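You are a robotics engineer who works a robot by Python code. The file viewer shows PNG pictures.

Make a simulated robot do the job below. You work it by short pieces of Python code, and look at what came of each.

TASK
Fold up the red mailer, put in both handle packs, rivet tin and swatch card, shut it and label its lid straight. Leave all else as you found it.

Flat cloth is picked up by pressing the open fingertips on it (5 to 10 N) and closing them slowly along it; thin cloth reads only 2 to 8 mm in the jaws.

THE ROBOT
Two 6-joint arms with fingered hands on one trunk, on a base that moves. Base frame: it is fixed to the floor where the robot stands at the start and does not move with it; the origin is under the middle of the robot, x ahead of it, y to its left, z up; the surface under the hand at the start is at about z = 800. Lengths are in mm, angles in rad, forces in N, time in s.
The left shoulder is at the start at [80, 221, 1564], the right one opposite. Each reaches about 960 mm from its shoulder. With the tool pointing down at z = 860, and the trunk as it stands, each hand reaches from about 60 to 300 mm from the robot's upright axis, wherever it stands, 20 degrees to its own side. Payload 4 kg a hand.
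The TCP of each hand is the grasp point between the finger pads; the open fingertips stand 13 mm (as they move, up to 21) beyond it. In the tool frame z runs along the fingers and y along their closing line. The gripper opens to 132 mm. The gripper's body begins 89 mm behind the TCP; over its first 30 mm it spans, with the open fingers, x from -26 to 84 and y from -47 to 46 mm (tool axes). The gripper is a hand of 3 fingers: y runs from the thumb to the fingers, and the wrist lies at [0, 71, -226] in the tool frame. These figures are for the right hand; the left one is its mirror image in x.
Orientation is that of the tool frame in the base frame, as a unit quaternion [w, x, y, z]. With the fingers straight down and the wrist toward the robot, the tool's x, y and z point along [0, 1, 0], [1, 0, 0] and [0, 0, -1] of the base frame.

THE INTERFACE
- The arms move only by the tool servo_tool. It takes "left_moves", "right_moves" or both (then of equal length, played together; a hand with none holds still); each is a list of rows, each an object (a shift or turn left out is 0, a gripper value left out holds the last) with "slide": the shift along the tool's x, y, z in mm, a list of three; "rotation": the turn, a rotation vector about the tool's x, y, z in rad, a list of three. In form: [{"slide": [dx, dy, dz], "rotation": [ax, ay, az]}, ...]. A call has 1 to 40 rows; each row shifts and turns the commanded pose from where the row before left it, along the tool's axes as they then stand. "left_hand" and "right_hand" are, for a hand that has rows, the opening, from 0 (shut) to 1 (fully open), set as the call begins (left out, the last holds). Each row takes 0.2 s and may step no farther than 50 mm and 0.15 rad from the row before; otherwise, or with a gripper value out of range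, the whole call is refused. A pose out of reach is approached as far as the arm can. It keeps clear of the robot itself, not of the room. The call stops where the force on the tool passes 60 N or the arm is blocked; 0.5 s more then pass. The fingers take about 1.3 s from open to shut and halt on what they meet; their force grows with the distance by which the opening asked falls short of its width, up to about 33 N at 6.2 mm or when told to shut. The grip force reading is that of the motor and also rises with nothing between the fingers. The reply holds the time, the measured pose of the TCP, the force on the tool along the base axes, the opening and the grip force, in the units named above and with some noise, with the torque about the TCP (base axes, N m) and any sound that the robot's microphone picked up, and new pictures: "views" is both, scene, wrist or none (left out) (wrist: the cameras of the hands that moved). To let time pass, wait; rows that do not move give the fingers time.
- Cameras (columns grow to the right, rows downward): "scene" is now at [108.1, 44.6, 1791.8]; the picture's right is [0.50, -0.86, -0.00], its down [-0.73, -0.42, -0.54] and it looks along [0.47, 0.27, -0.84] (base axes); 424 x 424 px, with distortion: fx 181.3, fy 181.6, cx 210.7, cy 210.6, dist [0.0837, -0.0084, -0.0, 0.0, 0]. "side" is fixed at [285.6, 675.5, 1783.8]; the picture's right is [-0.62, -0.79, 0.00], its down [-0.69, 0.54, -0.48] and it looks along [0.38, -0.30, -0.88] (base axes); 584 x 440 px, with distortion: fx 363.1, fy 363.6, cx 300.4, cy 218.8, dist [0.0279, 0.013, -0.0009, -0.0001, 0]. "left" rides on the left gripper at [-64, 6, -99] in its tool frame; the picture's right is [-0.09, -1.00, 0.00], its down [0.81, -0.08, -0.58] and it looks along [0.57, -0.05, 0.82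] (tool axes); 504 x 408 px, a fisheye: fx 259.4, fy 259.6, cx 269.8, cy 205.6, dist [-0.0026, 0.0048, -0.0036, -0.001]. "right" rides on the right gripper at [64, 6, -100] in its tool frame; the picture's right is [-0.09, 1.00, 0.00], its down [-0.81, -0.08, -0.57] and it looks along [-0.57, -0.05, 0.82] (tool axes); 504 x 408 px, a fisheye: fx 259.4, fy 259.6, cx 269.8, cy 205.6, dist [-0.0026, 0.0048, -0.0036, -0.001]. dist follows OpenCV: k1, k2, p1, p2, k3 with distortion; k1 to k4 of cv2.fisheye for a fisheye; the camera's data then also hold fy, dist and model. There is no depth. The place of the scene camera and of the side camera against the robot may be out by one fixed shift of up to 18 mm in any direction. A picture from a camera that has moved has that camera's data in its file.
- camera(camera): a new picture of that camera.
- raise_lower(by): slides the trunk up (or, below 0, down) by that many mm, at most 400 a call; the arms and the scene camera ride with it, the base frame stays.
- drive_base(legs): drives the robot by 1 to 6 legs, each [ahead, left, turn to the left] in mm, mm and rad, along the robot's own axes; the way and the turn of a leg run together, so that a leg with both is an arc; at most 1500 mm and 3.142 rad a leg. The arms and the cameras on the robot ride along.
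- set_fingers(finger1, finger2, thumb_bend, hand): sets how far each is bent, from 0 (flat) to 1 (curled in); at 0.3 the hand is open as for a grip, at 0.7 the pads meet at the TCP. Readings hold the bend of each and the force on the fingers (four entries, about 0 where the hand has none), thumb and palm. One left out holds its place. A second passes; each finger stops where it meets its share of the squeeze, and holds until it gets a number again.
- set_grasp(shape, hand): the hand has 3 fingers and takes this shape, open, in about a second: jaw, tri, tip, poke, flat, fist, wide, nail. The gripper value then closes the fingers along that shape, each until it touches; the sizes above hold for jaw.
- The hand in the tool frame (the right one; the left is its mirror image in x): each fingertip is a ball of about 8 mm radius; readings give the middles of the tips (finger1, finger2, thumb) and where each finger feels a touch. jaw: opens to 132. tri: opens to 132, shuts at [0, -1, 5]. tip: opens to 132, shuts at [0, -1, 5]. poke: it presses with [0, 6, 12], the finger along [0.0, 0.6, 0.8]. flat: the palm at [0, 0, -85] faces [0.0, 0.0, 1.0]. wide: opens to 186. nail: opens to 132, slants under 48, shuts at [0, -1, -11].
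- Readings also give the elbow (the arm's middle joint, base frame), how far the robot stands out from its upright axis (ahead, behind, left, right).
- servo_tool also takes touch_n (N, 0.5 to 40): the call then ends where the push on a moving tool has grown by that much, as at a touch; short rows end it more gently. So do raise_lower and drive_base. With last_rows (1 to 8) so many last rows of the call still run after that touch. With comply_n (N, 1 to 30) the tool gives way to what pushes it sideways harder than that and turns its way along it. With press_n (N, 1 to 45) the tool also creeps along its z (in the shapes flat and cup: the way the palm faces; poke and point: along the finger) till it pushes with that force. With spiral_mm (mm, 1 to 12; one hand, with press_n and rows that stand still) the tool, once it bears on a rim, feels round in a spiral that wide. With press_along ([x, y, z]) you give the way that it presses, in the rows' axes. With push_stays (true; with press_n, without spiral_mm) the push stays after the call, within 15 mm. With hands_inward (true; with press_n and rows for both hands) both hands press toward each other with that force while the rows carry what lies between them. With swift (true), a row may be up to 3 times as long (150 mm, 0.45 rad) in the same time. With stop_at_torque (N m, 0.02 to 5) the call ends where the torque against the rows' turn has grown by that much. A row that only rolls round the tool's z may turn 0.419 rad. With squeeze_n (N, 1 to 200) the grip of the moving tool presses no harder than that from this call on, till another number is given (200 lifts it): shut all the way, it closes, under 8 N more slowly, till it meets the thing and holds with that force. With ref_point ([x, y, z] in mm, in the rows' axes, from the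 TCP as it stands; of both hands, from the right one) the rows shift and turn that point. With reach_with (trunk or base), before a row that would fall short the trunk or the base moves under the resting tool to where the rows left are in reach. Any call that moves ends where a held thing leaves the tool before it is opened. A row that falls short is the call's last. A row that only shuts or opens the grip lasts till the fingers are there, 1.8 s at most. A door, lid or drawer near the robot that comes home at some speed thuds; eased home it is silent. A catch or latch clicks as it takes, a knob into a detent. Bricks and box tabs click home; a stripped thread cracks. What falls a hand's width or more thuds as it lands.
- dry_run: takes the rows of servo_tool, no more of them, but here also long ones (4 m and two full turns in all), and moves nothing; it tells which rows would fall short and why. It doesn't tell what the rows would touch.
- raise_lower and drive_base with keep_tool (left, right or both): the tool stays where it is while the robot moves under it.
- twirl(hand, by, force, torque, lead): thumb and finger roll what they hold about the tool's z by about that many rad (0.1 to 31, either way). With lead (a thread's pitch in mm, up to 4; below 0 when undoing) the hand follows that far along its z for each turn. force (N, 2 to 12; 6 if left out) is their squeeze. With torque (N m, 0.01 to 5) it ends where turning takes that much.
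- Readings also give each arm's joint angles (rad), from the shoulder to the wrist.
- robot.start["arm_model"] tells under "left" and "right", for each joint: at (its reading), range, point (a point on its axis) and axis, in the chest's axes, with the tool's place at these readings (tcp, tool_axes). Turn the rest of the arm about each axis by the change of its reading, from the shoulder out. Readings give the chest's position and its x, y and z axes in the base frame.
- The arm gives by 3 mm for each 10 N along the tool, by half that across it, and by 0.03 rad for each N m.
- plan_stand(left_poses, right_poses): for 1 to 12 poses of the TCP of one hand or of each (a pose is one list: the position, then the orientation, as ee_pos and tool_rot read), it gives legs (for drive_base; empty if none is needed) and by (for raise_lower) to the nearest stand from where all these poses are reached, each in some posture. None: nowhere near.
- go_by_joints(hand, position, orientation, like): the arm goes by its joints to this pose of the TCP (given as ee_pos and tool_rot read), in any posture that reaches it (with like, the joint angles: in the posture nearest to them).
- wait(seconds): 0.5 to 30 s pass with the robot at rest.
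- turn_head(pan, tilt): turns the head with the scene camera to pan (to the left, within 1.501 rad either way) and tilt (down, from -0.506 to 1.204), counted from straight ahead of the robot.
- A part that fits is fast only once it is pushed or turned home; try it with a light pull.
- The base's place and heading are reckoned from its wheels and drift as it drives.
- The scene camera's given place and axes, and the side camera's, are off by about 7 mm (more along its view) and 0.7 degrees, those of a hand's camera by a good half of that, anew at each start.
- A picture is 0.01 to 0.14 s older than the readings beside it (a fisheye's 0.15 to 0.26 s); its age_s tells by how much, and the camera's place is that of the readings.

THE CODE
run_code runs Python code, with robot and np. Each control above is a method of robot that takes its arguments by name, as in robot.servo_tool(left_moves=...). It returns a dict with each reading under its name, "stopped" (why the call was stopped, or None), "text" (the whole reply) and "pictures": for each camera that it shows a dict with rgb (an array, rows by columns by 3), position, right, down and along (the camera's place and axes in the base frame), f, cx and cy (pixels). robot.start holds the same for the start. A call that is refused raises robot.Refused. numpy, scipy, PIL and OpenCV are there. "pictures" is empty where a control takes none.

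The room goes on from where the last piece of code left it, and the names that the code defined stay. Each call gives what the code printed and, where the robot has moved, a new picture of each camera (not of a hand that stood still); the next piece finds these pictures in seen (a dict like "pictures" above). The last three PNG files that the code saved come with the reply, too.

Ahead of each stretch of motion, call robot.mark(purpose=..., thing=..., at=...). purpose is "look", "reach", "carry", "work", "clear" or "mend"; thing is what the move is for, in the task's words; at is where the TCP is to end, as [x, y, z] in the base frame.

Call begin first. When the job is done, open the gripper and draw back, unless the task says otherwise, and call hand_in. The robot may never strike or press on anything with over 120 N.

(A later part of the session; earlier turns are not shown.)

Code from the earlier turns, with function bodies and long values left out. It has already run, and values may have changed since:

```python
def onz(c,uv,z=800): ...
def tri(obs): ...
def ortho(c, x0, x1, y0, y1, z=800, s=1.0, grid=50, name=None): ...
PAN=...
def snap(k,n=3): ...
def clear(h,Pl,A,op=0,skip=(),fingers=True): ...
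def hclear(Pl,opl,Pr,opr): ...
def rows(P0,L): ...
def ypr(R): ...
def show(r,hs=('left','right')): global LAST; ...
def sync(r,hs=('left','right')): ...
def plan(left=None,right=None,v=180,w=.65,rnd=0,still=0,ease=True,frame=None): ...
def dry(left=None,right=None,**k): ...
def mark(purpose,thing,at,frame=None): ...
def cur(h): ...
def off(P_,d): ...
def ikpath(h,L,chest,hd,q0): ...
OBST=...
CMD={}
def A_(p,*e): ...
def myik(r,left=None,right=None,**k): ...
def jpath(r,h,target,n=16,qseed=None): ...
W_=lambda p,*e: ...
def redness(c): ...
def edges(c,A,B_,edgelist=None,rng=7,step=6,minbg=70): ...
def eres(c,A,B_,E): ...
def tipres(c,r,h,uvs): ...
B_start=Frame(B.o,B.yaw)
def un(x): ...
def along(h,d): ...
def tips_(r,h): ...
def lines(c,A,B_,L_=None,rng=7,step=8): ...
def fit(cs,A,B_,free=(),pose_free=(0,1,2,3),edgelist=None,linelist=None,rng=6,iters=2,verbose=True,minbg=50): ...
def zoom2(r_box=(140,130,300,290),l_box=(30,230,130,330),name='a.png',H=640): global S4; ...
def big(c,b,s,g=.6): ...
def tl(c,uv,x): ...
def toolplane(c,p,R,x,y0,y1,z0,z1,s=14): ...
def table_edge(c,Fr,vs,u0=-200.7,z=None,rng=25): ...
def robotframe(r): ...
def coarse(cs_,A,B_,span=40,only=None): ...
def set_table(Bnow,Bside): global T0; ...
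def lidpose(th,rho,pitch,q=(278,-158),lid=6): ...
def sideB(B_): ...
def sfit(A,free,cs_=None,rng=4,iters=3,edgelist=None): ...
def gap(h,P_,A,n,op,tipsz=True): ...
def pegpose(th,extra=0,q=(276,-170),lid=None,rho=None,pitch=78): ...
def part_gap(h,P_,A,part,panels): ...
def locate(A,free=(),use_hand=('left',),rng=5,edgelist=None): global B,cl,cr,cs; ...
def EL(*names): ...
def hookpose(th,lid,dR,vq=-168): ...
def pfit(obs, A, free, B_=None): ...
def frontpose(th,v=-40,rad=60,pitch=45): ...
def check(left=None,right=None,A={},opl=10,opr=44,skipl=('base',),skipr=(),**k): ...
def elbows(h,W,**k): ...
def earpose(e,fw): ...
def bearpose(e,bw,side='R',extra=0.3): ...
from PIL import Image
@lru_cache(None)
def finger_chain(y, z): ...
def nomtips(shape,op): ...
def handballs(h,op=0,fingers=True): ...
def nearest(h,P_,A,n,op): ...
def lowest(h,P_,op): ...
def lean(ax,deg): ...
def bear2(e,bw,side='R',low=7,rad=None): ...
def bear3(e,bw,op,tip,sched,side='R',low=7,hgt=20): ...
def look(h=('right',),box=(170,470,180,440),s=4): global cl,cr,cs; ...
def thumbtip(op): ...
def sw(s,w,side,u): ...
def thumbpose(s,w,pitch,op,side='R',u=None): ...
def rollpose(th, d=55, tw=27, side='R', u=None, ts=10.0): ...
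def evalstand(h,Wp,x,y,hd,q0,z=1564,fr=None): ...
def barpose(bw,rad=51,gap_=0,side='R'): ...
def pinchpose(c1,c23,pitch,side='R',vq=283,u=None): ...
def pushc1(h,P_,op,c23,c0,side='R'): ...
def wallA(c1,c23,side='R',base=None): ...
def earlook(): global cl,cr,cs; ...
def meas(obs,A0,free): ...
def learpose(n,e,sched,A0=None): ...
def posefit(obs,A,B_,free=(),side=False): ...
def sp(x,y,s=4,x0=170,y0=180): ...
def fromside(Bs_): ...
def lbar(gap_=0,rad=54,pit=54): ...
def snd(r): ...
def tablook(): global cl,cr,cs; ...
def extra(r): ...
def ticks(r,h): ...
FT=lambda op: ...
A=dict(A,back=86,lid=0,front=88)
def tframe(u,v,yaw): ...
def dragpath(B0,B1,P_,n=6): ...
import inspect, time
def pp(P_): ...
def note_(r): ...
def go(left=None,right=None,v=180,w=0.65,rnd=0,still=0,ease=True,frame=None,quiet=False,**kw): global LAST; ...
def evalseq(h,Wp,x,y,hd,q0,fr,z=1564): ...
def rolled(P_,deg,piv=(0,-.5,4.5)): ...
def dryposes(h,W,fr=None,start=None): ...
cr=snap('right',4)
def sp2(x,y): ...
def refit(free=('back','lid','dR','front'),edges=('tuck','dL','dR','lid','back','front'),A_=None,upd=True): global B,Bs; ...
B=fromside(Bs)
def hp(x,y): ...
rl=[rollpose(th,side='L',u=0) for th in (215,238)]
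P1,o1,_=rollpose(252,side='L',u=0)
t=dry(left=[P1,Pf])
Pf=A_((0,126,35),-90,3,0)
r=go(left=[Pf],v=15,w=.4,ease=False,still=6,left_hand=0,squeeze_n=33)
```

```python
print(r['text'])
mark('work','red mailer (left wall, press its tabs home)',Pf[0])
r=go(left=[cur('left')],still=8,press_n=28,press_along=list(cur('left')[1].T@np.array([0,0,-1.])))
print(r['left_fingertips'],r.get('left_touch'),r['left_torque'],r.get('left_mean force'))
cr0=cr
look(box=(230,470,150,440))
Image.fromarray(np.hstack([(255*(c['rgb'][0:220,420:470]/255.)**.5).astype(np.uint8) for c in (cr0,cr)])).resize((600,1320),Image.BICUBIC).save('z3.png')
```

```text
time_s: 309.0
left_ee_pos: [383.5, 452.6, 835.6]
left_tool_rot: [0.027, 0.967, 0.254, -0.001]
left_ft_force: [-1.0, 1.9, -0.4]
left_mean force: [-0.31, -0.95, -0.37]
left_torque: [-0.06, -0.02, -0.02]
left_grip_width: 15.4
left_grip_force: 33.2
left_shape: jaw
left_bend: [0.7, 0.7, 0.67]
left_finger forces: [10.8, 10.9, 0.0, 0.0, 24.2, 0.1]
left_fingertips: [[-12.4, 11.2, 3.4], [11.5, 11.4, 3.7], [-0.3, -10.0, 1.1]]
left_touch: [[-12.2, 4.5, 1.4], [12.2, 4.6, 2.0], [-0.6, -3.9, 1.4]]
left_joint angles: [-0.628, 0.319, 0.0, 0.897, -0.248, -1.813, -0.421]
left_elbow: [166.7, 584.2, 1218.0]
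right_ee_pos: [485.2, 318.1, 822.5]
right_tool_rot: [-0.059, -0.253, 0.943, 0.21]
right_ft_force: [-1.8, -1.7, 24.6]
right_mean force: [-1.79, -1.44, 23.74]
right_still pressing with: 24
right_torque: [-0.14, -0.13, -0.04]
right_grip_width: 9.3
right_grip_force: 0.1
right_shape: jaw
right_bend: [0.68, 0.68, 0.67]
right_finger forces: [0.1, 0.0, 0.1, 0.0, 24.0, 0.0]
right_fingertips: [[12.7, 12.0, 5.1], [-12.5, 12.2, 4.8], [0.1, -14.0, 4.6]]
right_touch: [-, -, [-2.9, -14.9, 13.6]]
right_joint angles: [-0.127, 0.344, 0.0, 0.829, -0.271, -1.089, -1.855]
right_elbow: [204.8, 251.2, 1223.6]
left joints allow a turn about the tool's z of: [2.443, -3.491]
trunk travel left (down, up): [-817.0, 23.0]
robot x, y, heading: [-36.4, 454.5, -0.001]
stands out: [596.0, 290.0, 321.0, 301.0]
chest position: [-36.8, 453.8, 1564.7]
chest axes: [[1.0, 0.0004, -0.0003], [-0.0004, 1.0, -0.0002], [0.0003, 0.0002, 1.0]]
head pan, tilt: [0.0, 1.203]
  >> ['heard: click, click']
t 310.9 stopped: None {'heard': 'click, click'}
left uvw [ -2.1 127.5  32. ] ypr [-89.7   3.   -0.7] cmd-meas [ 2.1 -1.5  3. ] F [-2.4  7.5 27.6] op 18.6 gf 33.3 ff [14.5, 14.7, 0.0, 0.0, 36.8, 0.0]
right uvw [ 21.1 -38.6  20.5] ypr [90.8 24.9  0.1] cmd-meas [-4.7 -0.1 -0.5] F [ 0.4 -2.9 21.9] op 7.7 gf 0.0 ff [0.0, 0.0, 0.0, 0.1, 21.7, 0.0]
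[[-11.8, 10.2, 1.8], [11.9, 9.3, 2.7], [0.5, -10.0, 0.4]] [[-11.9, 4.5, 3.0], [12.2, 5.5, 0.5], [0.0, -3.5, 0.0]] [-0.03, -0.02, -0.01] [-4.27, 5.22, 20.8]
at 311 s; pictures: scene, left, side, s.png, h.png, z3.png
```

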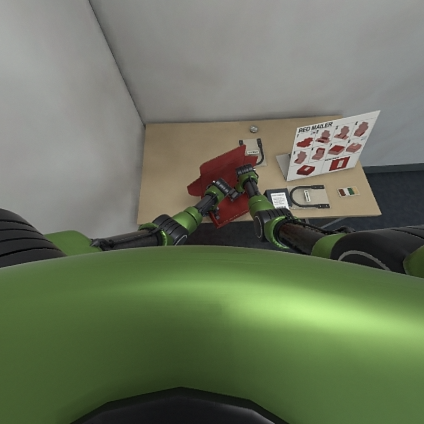

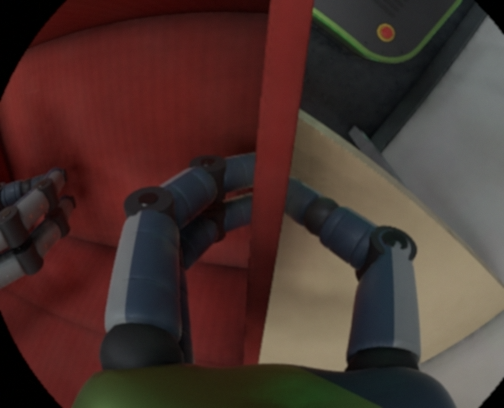

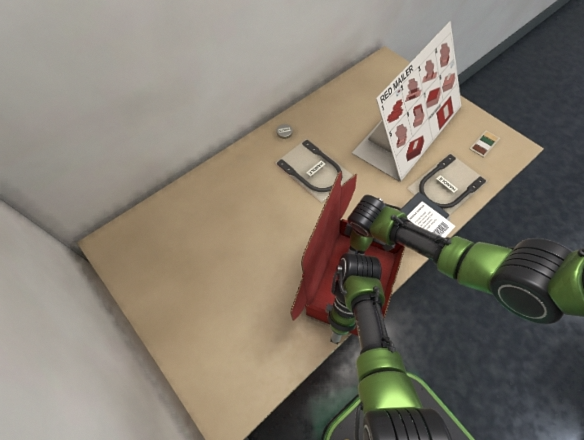

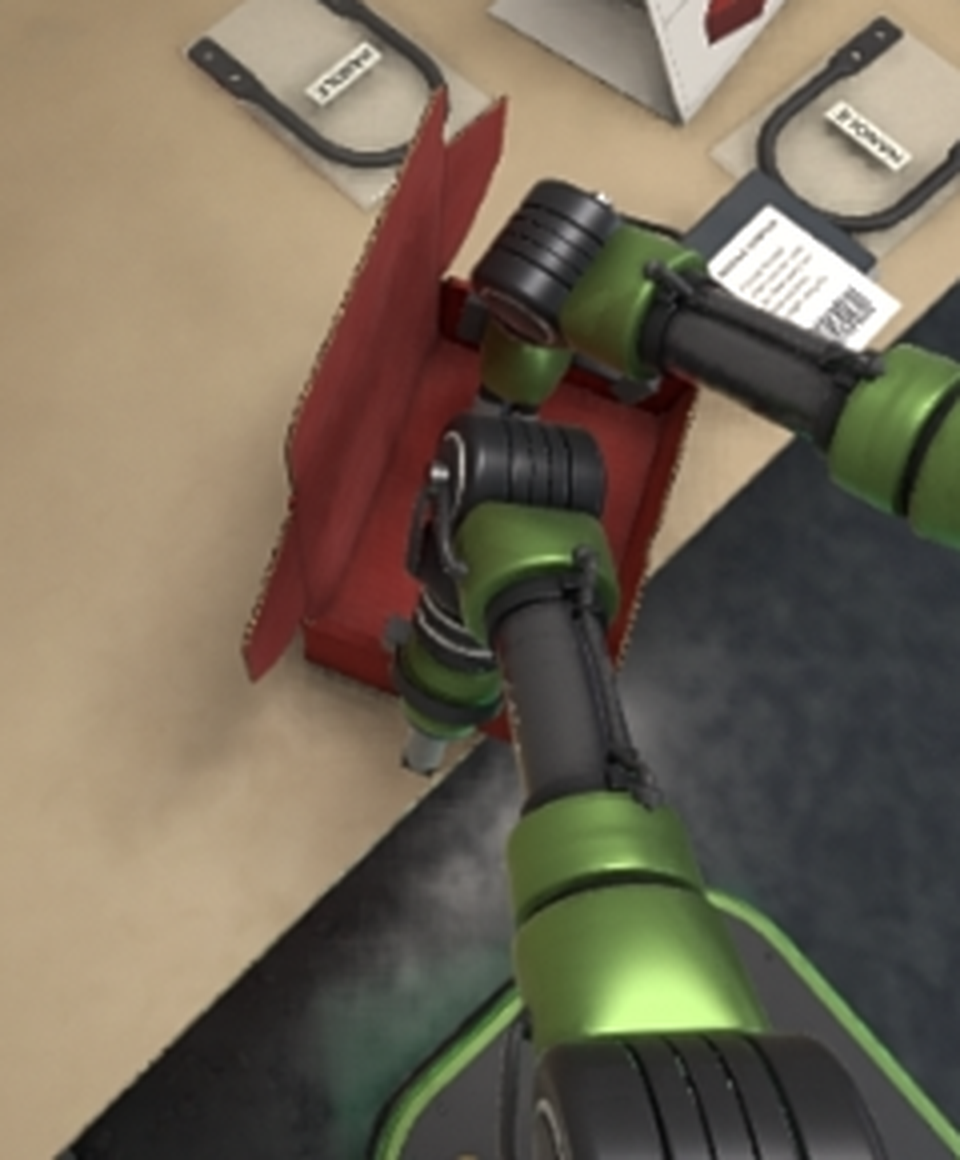

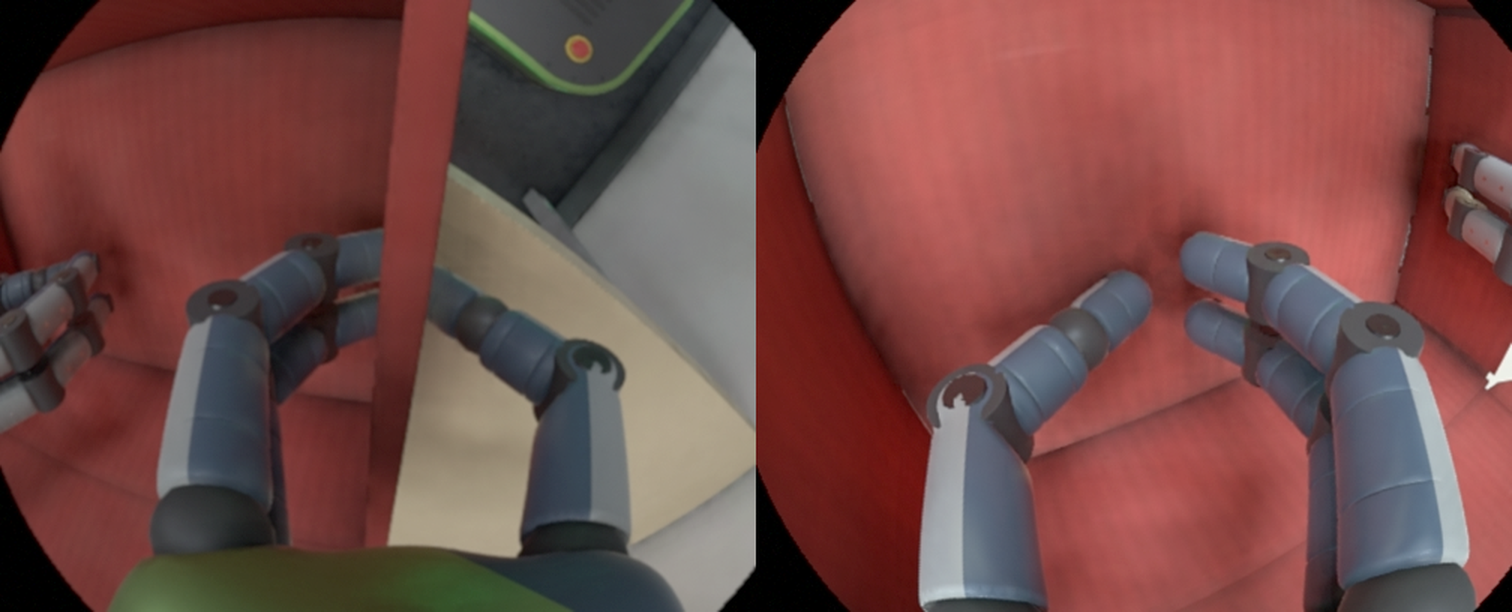

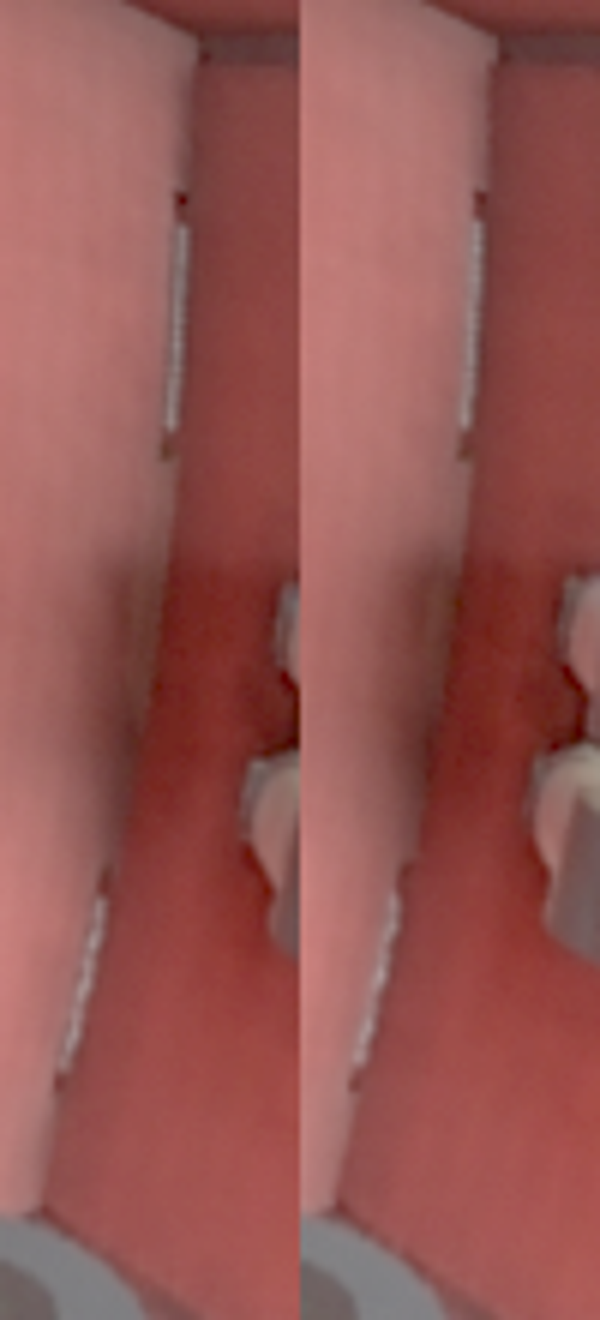

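```python
cs=snap('side',10)
def crop(c,x0,x1,y0,y1,s,name,g=1.):
    Image.fromarray((255*(c['rgb'][y0:y1,x0:x1]/255.)**g).astype(np.uint8)).resize(((x1-x0)*s,(y1-y0)*s),Image.BICUBIC).save(name)
crop(cs,265,365,115,210,12,'z1.png'); crop(cs,385,515,120,255,10,'z2.png'); crop(cs,370,470,15,185,8,'z3.png')
```

```text
at 311 s; pictures: z1.png, z2.png, z3.png
```

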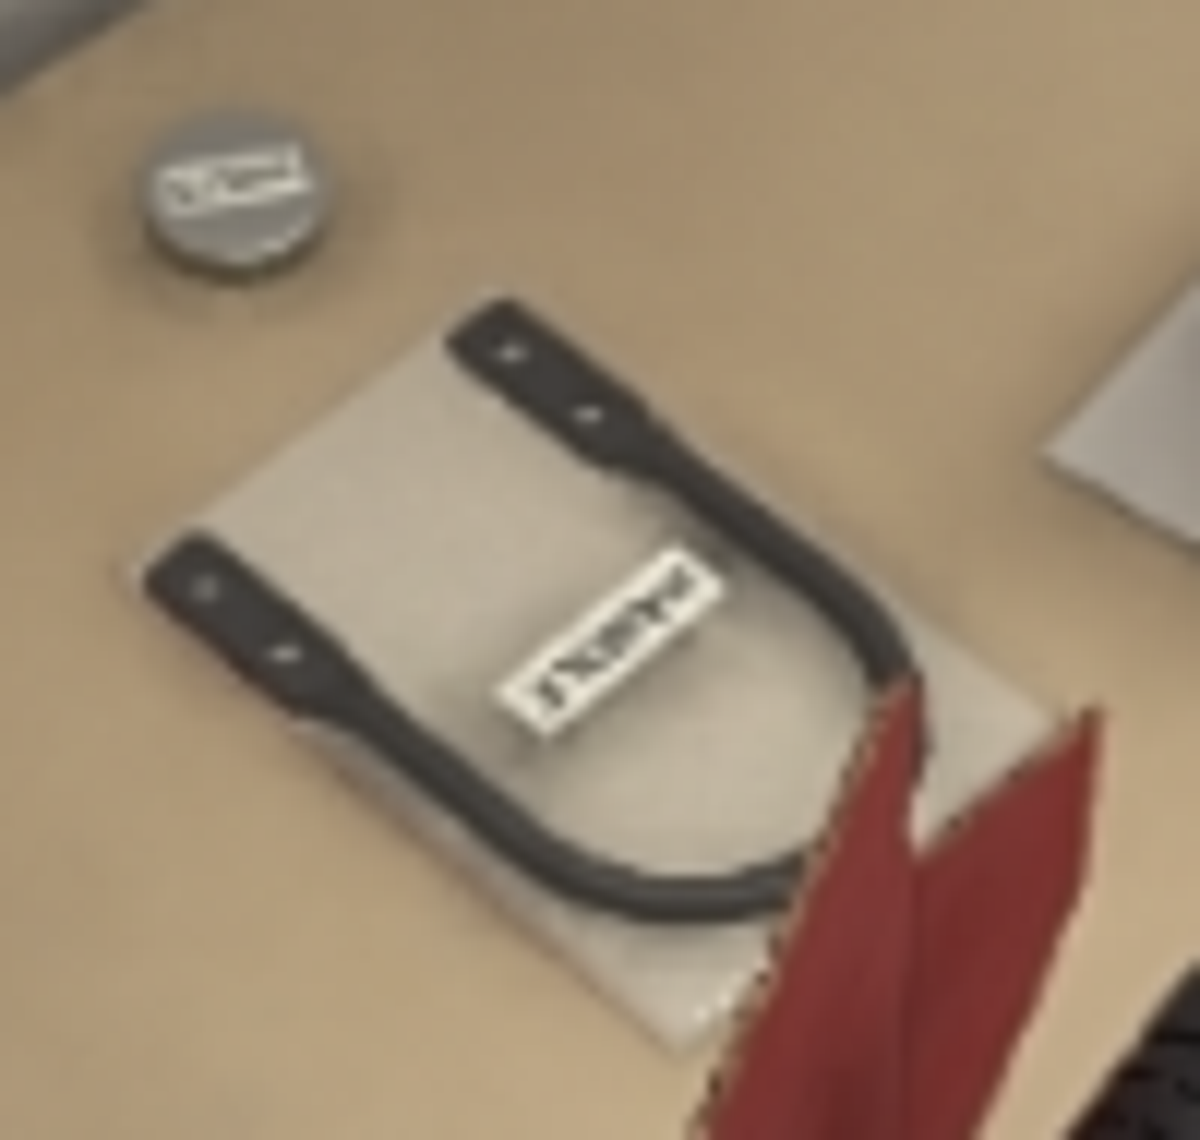

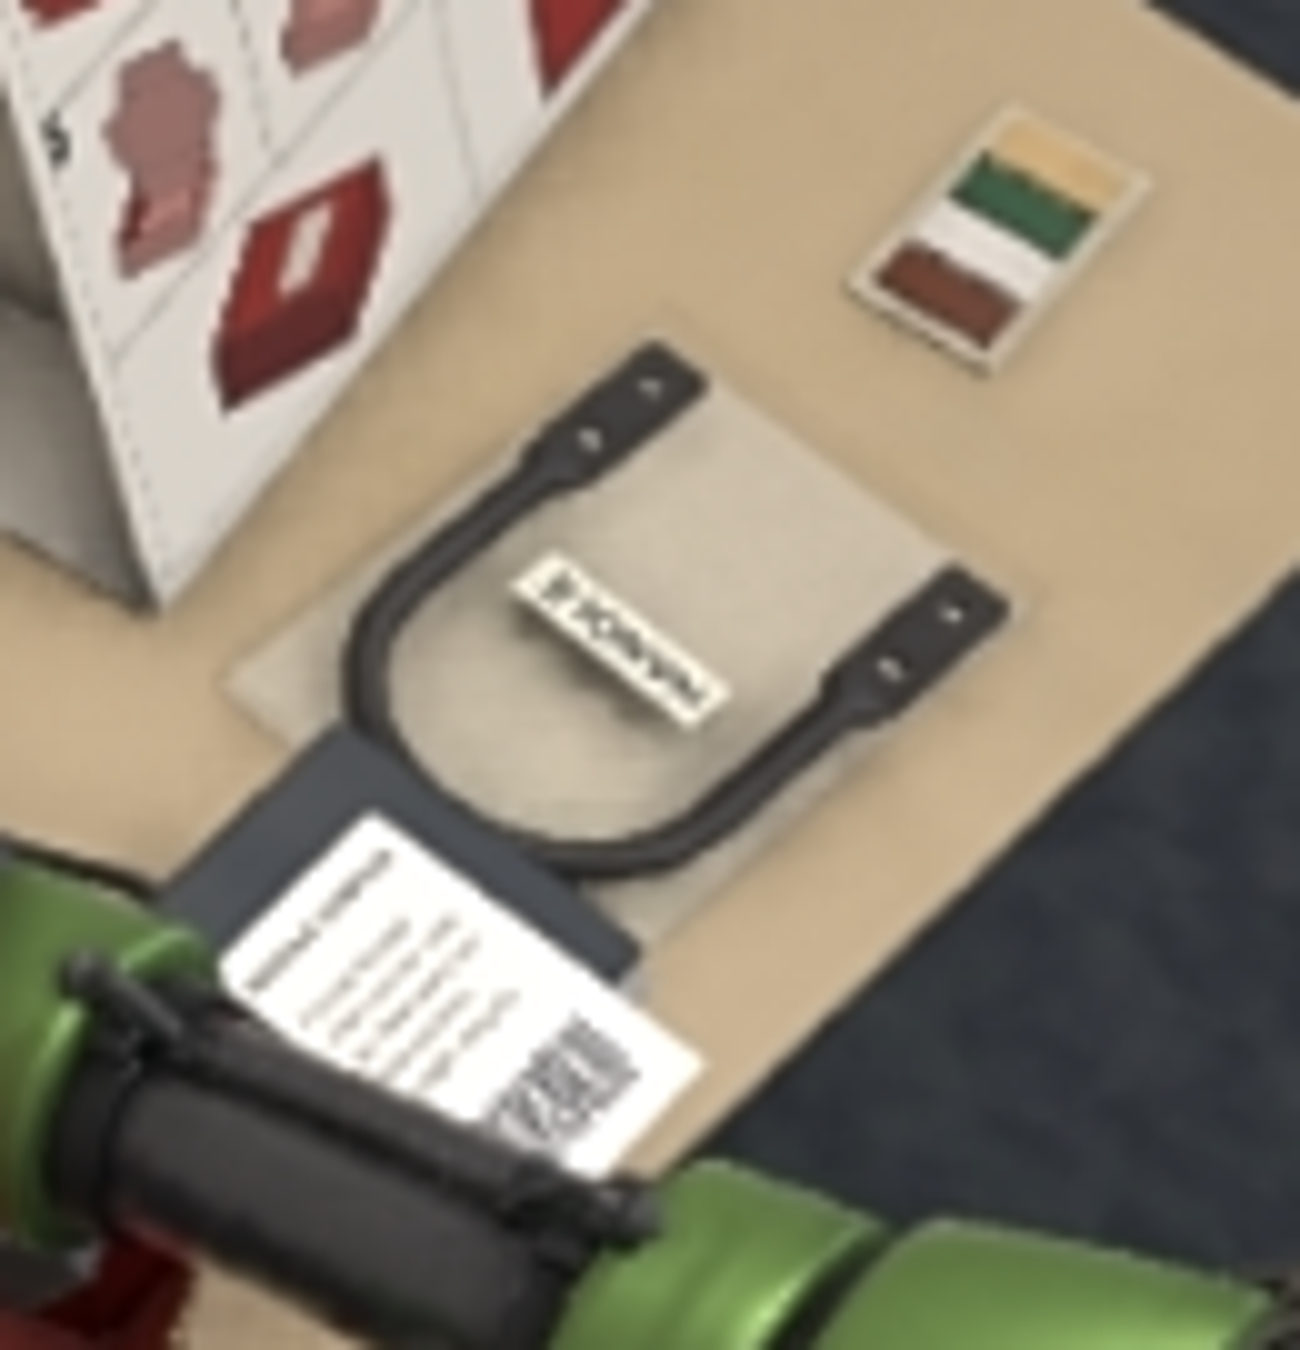

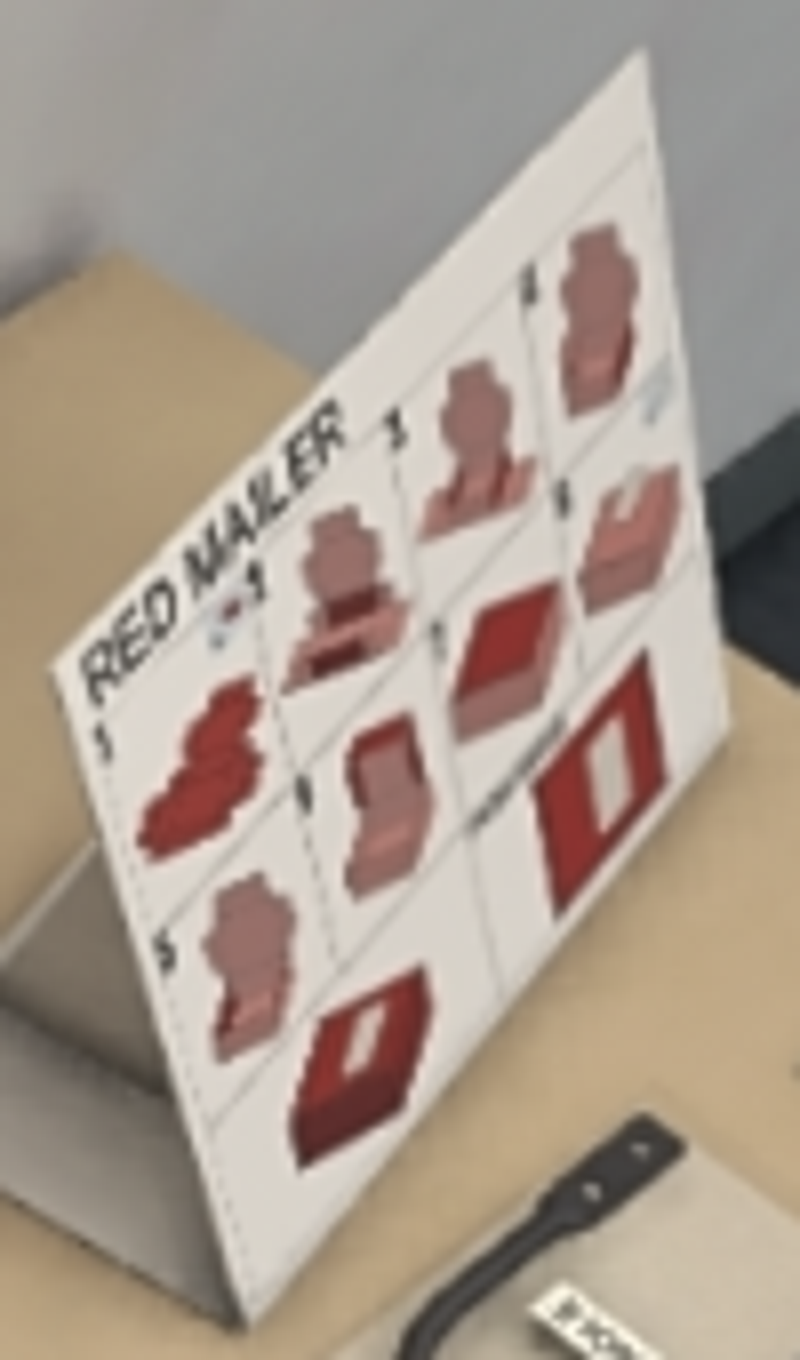

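```python
A.update(outL=90,strL=90,inL=90,efL=90,ebL=90,front=88,back=88)
A2,Bs2=refit(free=('back','lid','dR','front'))
print(PAN['dL'],PAN['tuck'],PAN['lid'],PAN['back'],PAN['front'])
c0=cur('right'); print(pp(c0),pp(cur('left')))
R1=[(np.array([16,-34,75.]),c0[1]),A_((10,-50,128),90,21,0),A_((0,-112,126),90,10,0),A_((0,-129,100),90,7,0)]
S_=plan(right=R1,rnd=15)['right']
print([(clear('right',B.inv(p),A,8 if i<3 else 44,skip=('base',))[0],hclear(cur('left'),8,B.inv(p),44)[0]) for i,p in enumerate(S_)])
print(dry(right=R1+[A_((0,-128,35),90,6,0)],rnd=15))
```

```text
fit [(139, 0.13)] d [ 2.7 -2.4  0. ] dyaw 0.13 {'back': 87.5, 'lid': -1.1, 'dR': 17.0, 'front': 85.5}
shift [ 2.7 -2.4  0. ] 0.13
('lid', (0, 122), (1, 0), [(173, 122), (185, 146), (212, 175), (246.5, 193), (311.5, 192.5), (336, 122)]) ('lid', (343.5, 0), (0, -1), [(343.5, -118), (400, -118), (414, -112), (418.5, -98), (418.5, 98), (414, 112), (400, 118), (343.5, 118)]) ('back', (171, 0), (0, -1), [(171, -122), (343.5, -122), (343.5, 122), (171, 122)]) ('base', (90, 0), (0, -1), [(90, -129), (171, -129), (171, 129), (90, 129)]) ('base', (-90, 0), (0, 1), [(-90, -129), (-90, 129), (-167.5, 129), (-167.5, 11), (-157, 0), (-167.5, -11), (-167.5, -129)])
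([13.6, -36.3, 20.0], 'y', [-0.01, 0.9, 0.44], 'z', [-0.01, 0.44, -0.9]) ([-2.4, 128.4, 35.0], 'y', [-0.0, -1.0, 0.05], 'z', [-0.0, -0.05, -1.0])
[((15, 'thp', 'inR'), 25), ((21, 'cam', 'lid'), 29), ((26, 'cam', 'lid'), 39), ((32, 'cam', 'lid'), 53), ((25, 'thd', 'inR'), 60), ((21, 'thd', 'outR'), 58), ((20, 'f1d', 'inR'), 54)]
every row is in reach
right fingertips at the last pose, as now bent (base frame): [[497.0, 237.0, 825.0], [518.0, 249.0, 825.0], [520.0, 220.0, 823.0]]
at 311 s; pictures: scene, side
```

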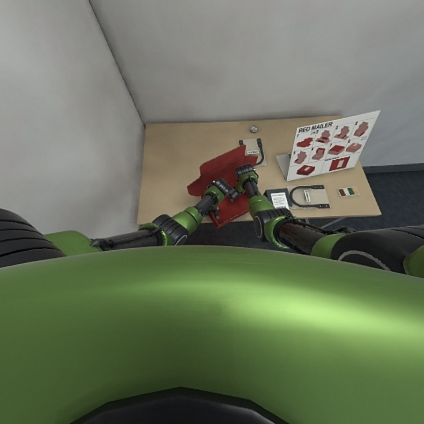

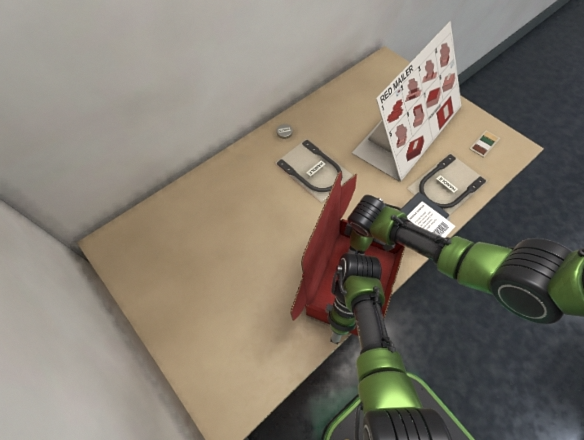

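```python
mark('reach','red mailer (right wall, to press its tabs home)',(0,-128,35))
r=go(right=[R1[0],A_((10,-52,126),90,21,0)],rnd=15,v=170,quiet=True); show(r,('right',))
d=cur('right')[0]-B.l(np.array(r['right_ee_pos']))
print(d)
CMD['right']=(CMD['right'][0]-np.array([0,0,d[2]-2]),CMD['right'][1])
r=go(right=[A_((0,-118,124),90,9,0),A_((0,-130,95),90,7,0),A_((0,-129,36),90,6,0)],rnd=12,v=150,right_hand=46/132)
look(box=(230,470,150,440))
```

```text
t 312.5 stopped: None {}
right uvw [ 10.  -47.1 117.5] ypr [89.5 20.5  0.7] cmd-meas [ 0.  -4.9  8.5] F [ 0.   0.  -0.2] op 9.7 gf 0.0 ff [0.0, 0.0, 0.0, 0.0, 0.1, 0.1]
[ 0.  -4.9  8.5]
t 315.2 stopped: None {}
left uvw [ -4.4 129.6  31.8] ypr [-90.    3.1  -0.8] cmd-meas [ 1.9 -1.1  3.2] F [-2.8  8.1 28.9] op 18.7 gf 32.7 ff [14.5, 14.7, 0.1, 0.0, 37.5, 0.1]
right uvw [   1.2 -124.2   34.1] ypr [89.9  5.6  0.6] cmd-meas [-1.2 -4.8  1.9] F [-0.1 -0.2  0.3] op 47.1 gf 0.0 ff [0.0, 0.0, 0.0, 0.0, 0.1, 0.0]
at 315 s; pictures: scene, right, side, s.png, h.png
```

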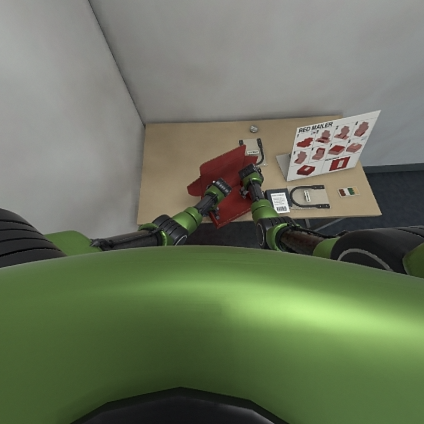

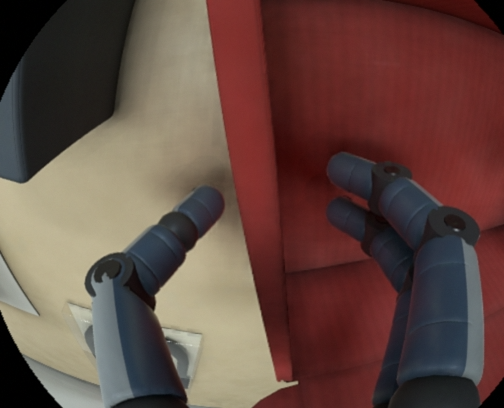

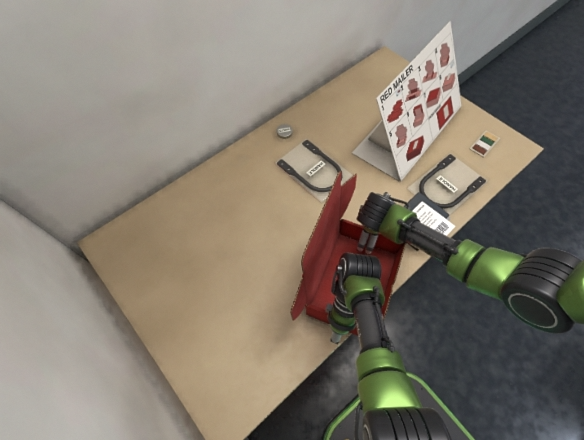

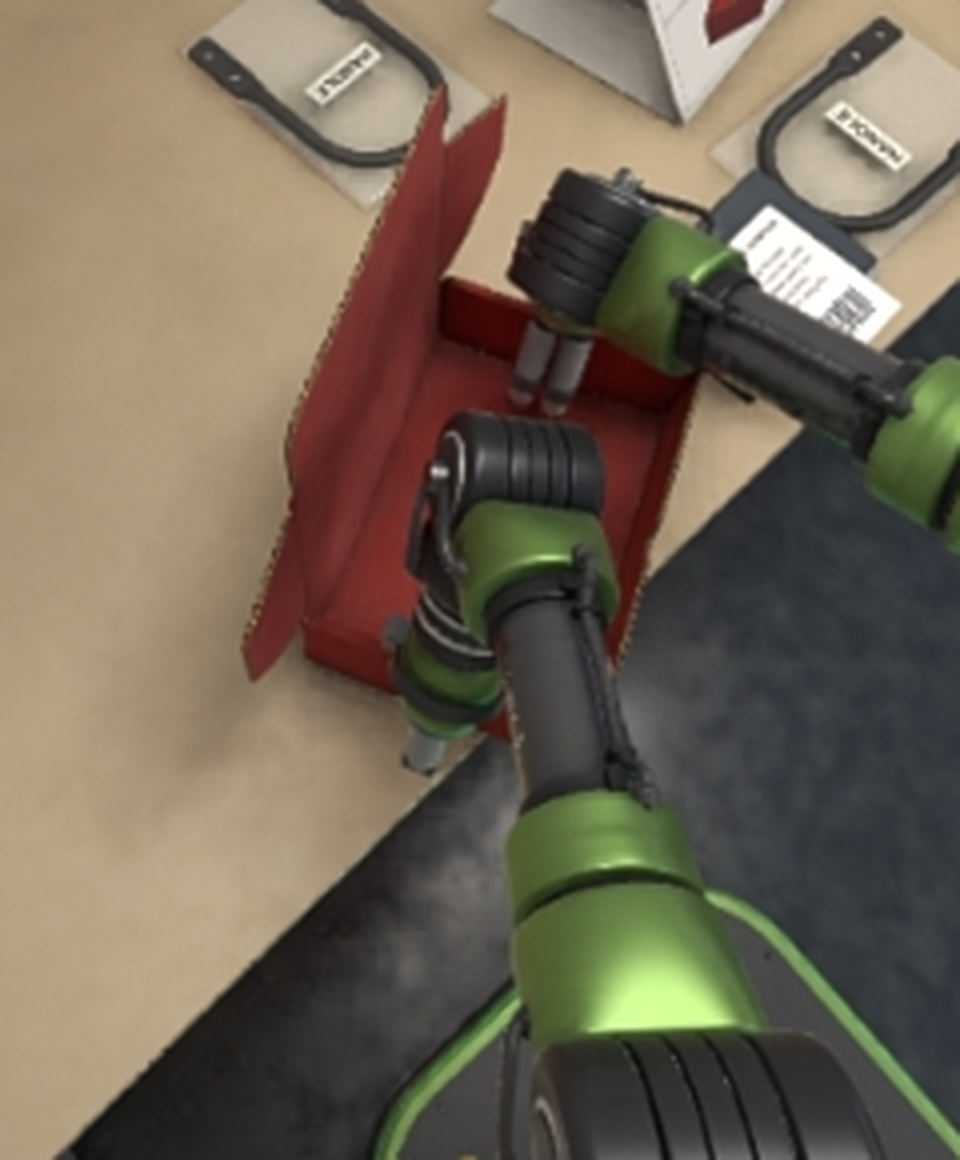

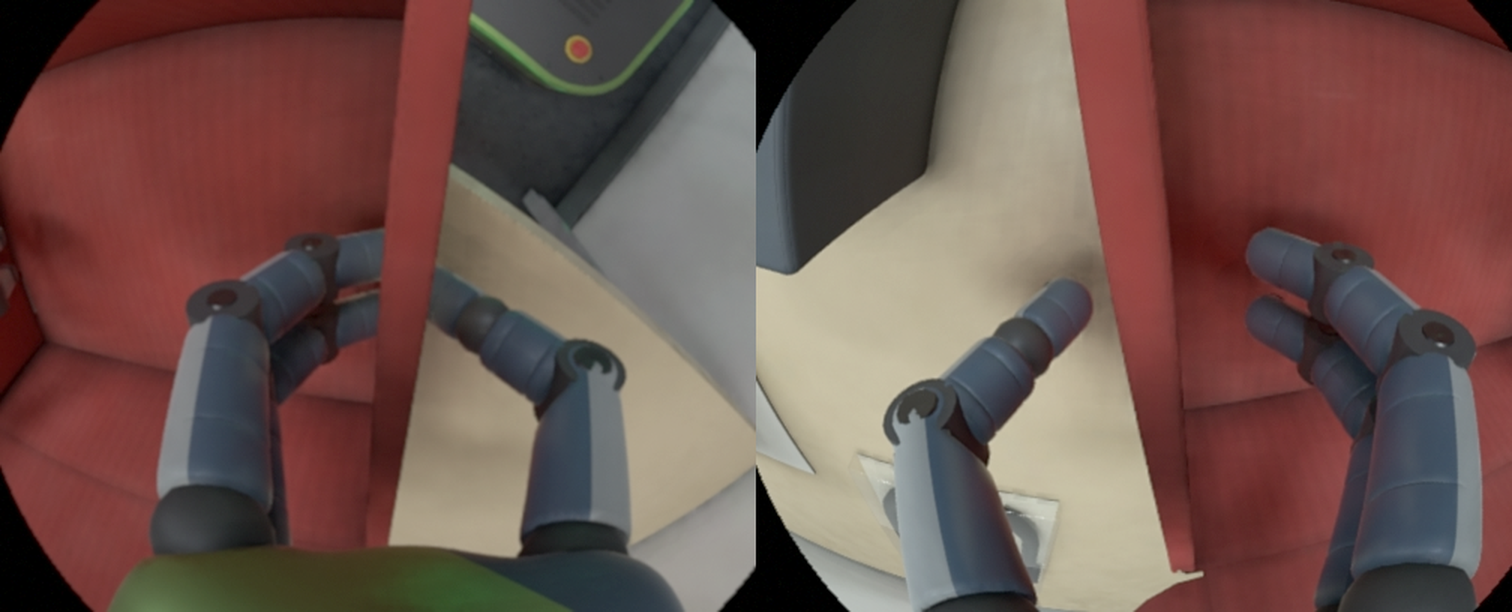

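```python
CMD['right']=B.pose(*off(cur('right'),(0,4,0)))
mark('work','red mailer (right wall, press its tabs home)',(0,-128,33))
r=go(right=[A_((0,-129,36),90,5,0)],v=20,still=4,right_hand=0,squeeze_n=33)
print(r['right_fingertips'])
r=go(right=[cur('right')],still=8,press_n=30,press_along=list(cur('right')[1].T@np.array([0,0,-1.])))
print(r['right_fingertips'],r.get('right_mean force'))
```

```text
t 316.9 stopped: None {}
left uvw [ -4.1 130.1  30.4] ypr [-90.    3.1  -0.8] cmd-meas [ 1.6 -1.7  4.6] F [-1.7  7.3 29.3] op 18.7 gf 32.6 ff [14.7, 14.9, 0.0, 0.1, 37.3, 0.0]
right uvw [   1.2 -129.7   34.3] ypr [90.   4.6  0.4] cmd-meas [-1.2  0.7  1.7] F [-0.3  0.4  0.5] op 6.3 gf 11.6 ff [0.9, 0.9, 0.0, 0.1, 1.7, 0.0]
[[12.3, 9.7, 5.8], [-11.7, 10.4, 6.2], [0.0, -15.2, 4.6]]
  >> ['heard: click, click']
t 318.9 stopped: None {'heard': 'click, click'}
left uvw [ -4.1 130.1  30.5] ypr [-89.9   3.3  -0.6] cmd-meas [ 1.7 -1.7  4.5] F [ 0.9  4.9 26.1] op 18.5 gf 33.2 ff [15.1, 15.2, 0.1, 0.0, 35.4, 0.0]
right uvw [  -0.7 -130.1   29.1] ypr [89.8  4.3  0.3] cmd-meas [0.7 1.1 6.9] F [-7.3  1.  28.4] op 10.2 gf 32.9 ff [19.2, 19.1, 0.1, 0.0, 38.2, 0.1]
[[11.9, 7.8, 3.9], [-12.3, 8.1, 3.1], [0.5, -11.1, 1.5]] [-4.38, -1.72, 22.65]
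at 319 s; pictures: scene, right, side
```

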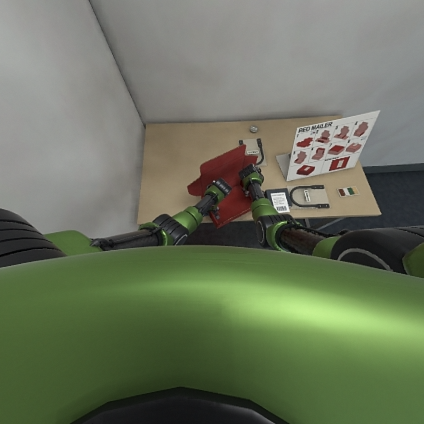

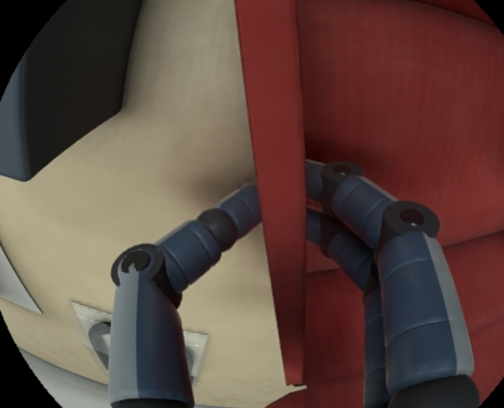

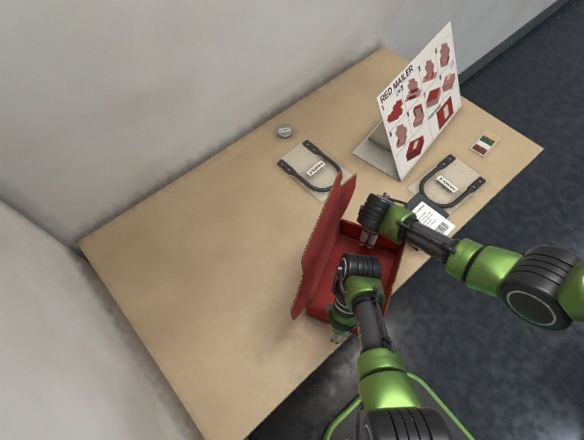

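```python
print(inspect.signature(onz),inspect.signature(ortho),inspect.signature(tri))
def sT(px,w=0): return B_start.l(onz(cs,px,B_start.o[2]+w))
def zp(x,y,x0,y0,s): return (x0+(x+.5)/s-.5,y0+(y+.5)/s-.5)
cs=snap('side',8)
far=[zp(*p,265,115,12) for p in [(118,572),(680,1052),(1075,725),(492,283)]]
near=[zp(*p,385,120,10) for p in [(226,684),(668,303),(1030,603)]]
card=[zp(*p,385,120,10) for p in [(845,278),(1015,102),(1155,178),(990,368)]]
for w in (0,8,16):
    F=np.array([sT(p,w)[:2] for p in far]); N=np.array([sT(p,w)[:2] for p in near])
    print(w,'far',F.round(0).tolist(),np.linalg.norm(F-np.roll(F,-1,0),axis=1).round(1),'near',N.round(0).tolist(),np.linalg.norm(N[:-1]-N[1:],axis=1).round(1))
C=np.array([sT(p,3)[:2] for p in card]); print('card',C.round(0).tolist(),np.linalg.norm(C-np.roll(C,-1,0),axis=1).round(1),C.mean(0))
print('tin',sT(zp(238,187,265,115,12),16))
sc=snap('scene',4); crop(sc,120,400,100,260,5,'z1.png',.7)
for px in [(166,240),(175,243),(160,228),(300,238),(332,220),(310,222)]: print(px,onz(sc,px,0).round())
print(OBST)
```

```text
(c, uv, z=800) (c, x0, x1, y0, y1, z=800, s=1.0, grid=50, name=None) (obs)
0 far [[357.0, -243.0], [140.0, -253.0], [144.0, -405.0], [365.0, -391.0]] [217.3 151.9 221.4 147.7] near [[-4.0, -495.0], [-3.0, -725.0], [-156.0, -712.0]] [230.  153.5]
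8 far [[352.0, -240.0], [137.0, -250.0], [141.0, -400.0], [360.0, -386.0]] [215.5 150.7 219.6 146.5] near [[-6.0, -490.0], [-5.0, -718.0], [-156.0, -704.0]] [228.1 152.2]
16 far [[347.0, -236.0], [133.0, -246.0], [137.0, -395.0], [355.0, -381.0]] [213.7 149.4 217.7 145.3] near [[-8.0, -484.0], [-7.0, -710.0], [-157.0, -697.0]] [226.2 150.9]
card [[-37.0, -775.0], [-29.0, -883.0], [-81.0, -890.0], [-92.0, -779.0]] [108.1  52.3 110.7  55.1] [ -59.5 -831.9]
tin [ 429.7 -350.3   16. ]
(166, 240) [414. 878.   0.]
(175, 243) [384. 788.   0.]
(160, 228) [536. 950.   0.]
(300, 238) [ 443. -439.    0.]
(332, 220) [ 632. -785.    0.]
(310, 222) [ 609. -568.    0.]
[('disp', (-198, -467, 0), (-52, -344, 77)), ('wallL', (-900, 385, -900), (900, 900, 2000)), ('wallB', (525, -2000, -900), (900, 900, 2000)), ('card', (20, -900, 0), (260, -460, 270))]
at 319 s; pictures: z1.png
```

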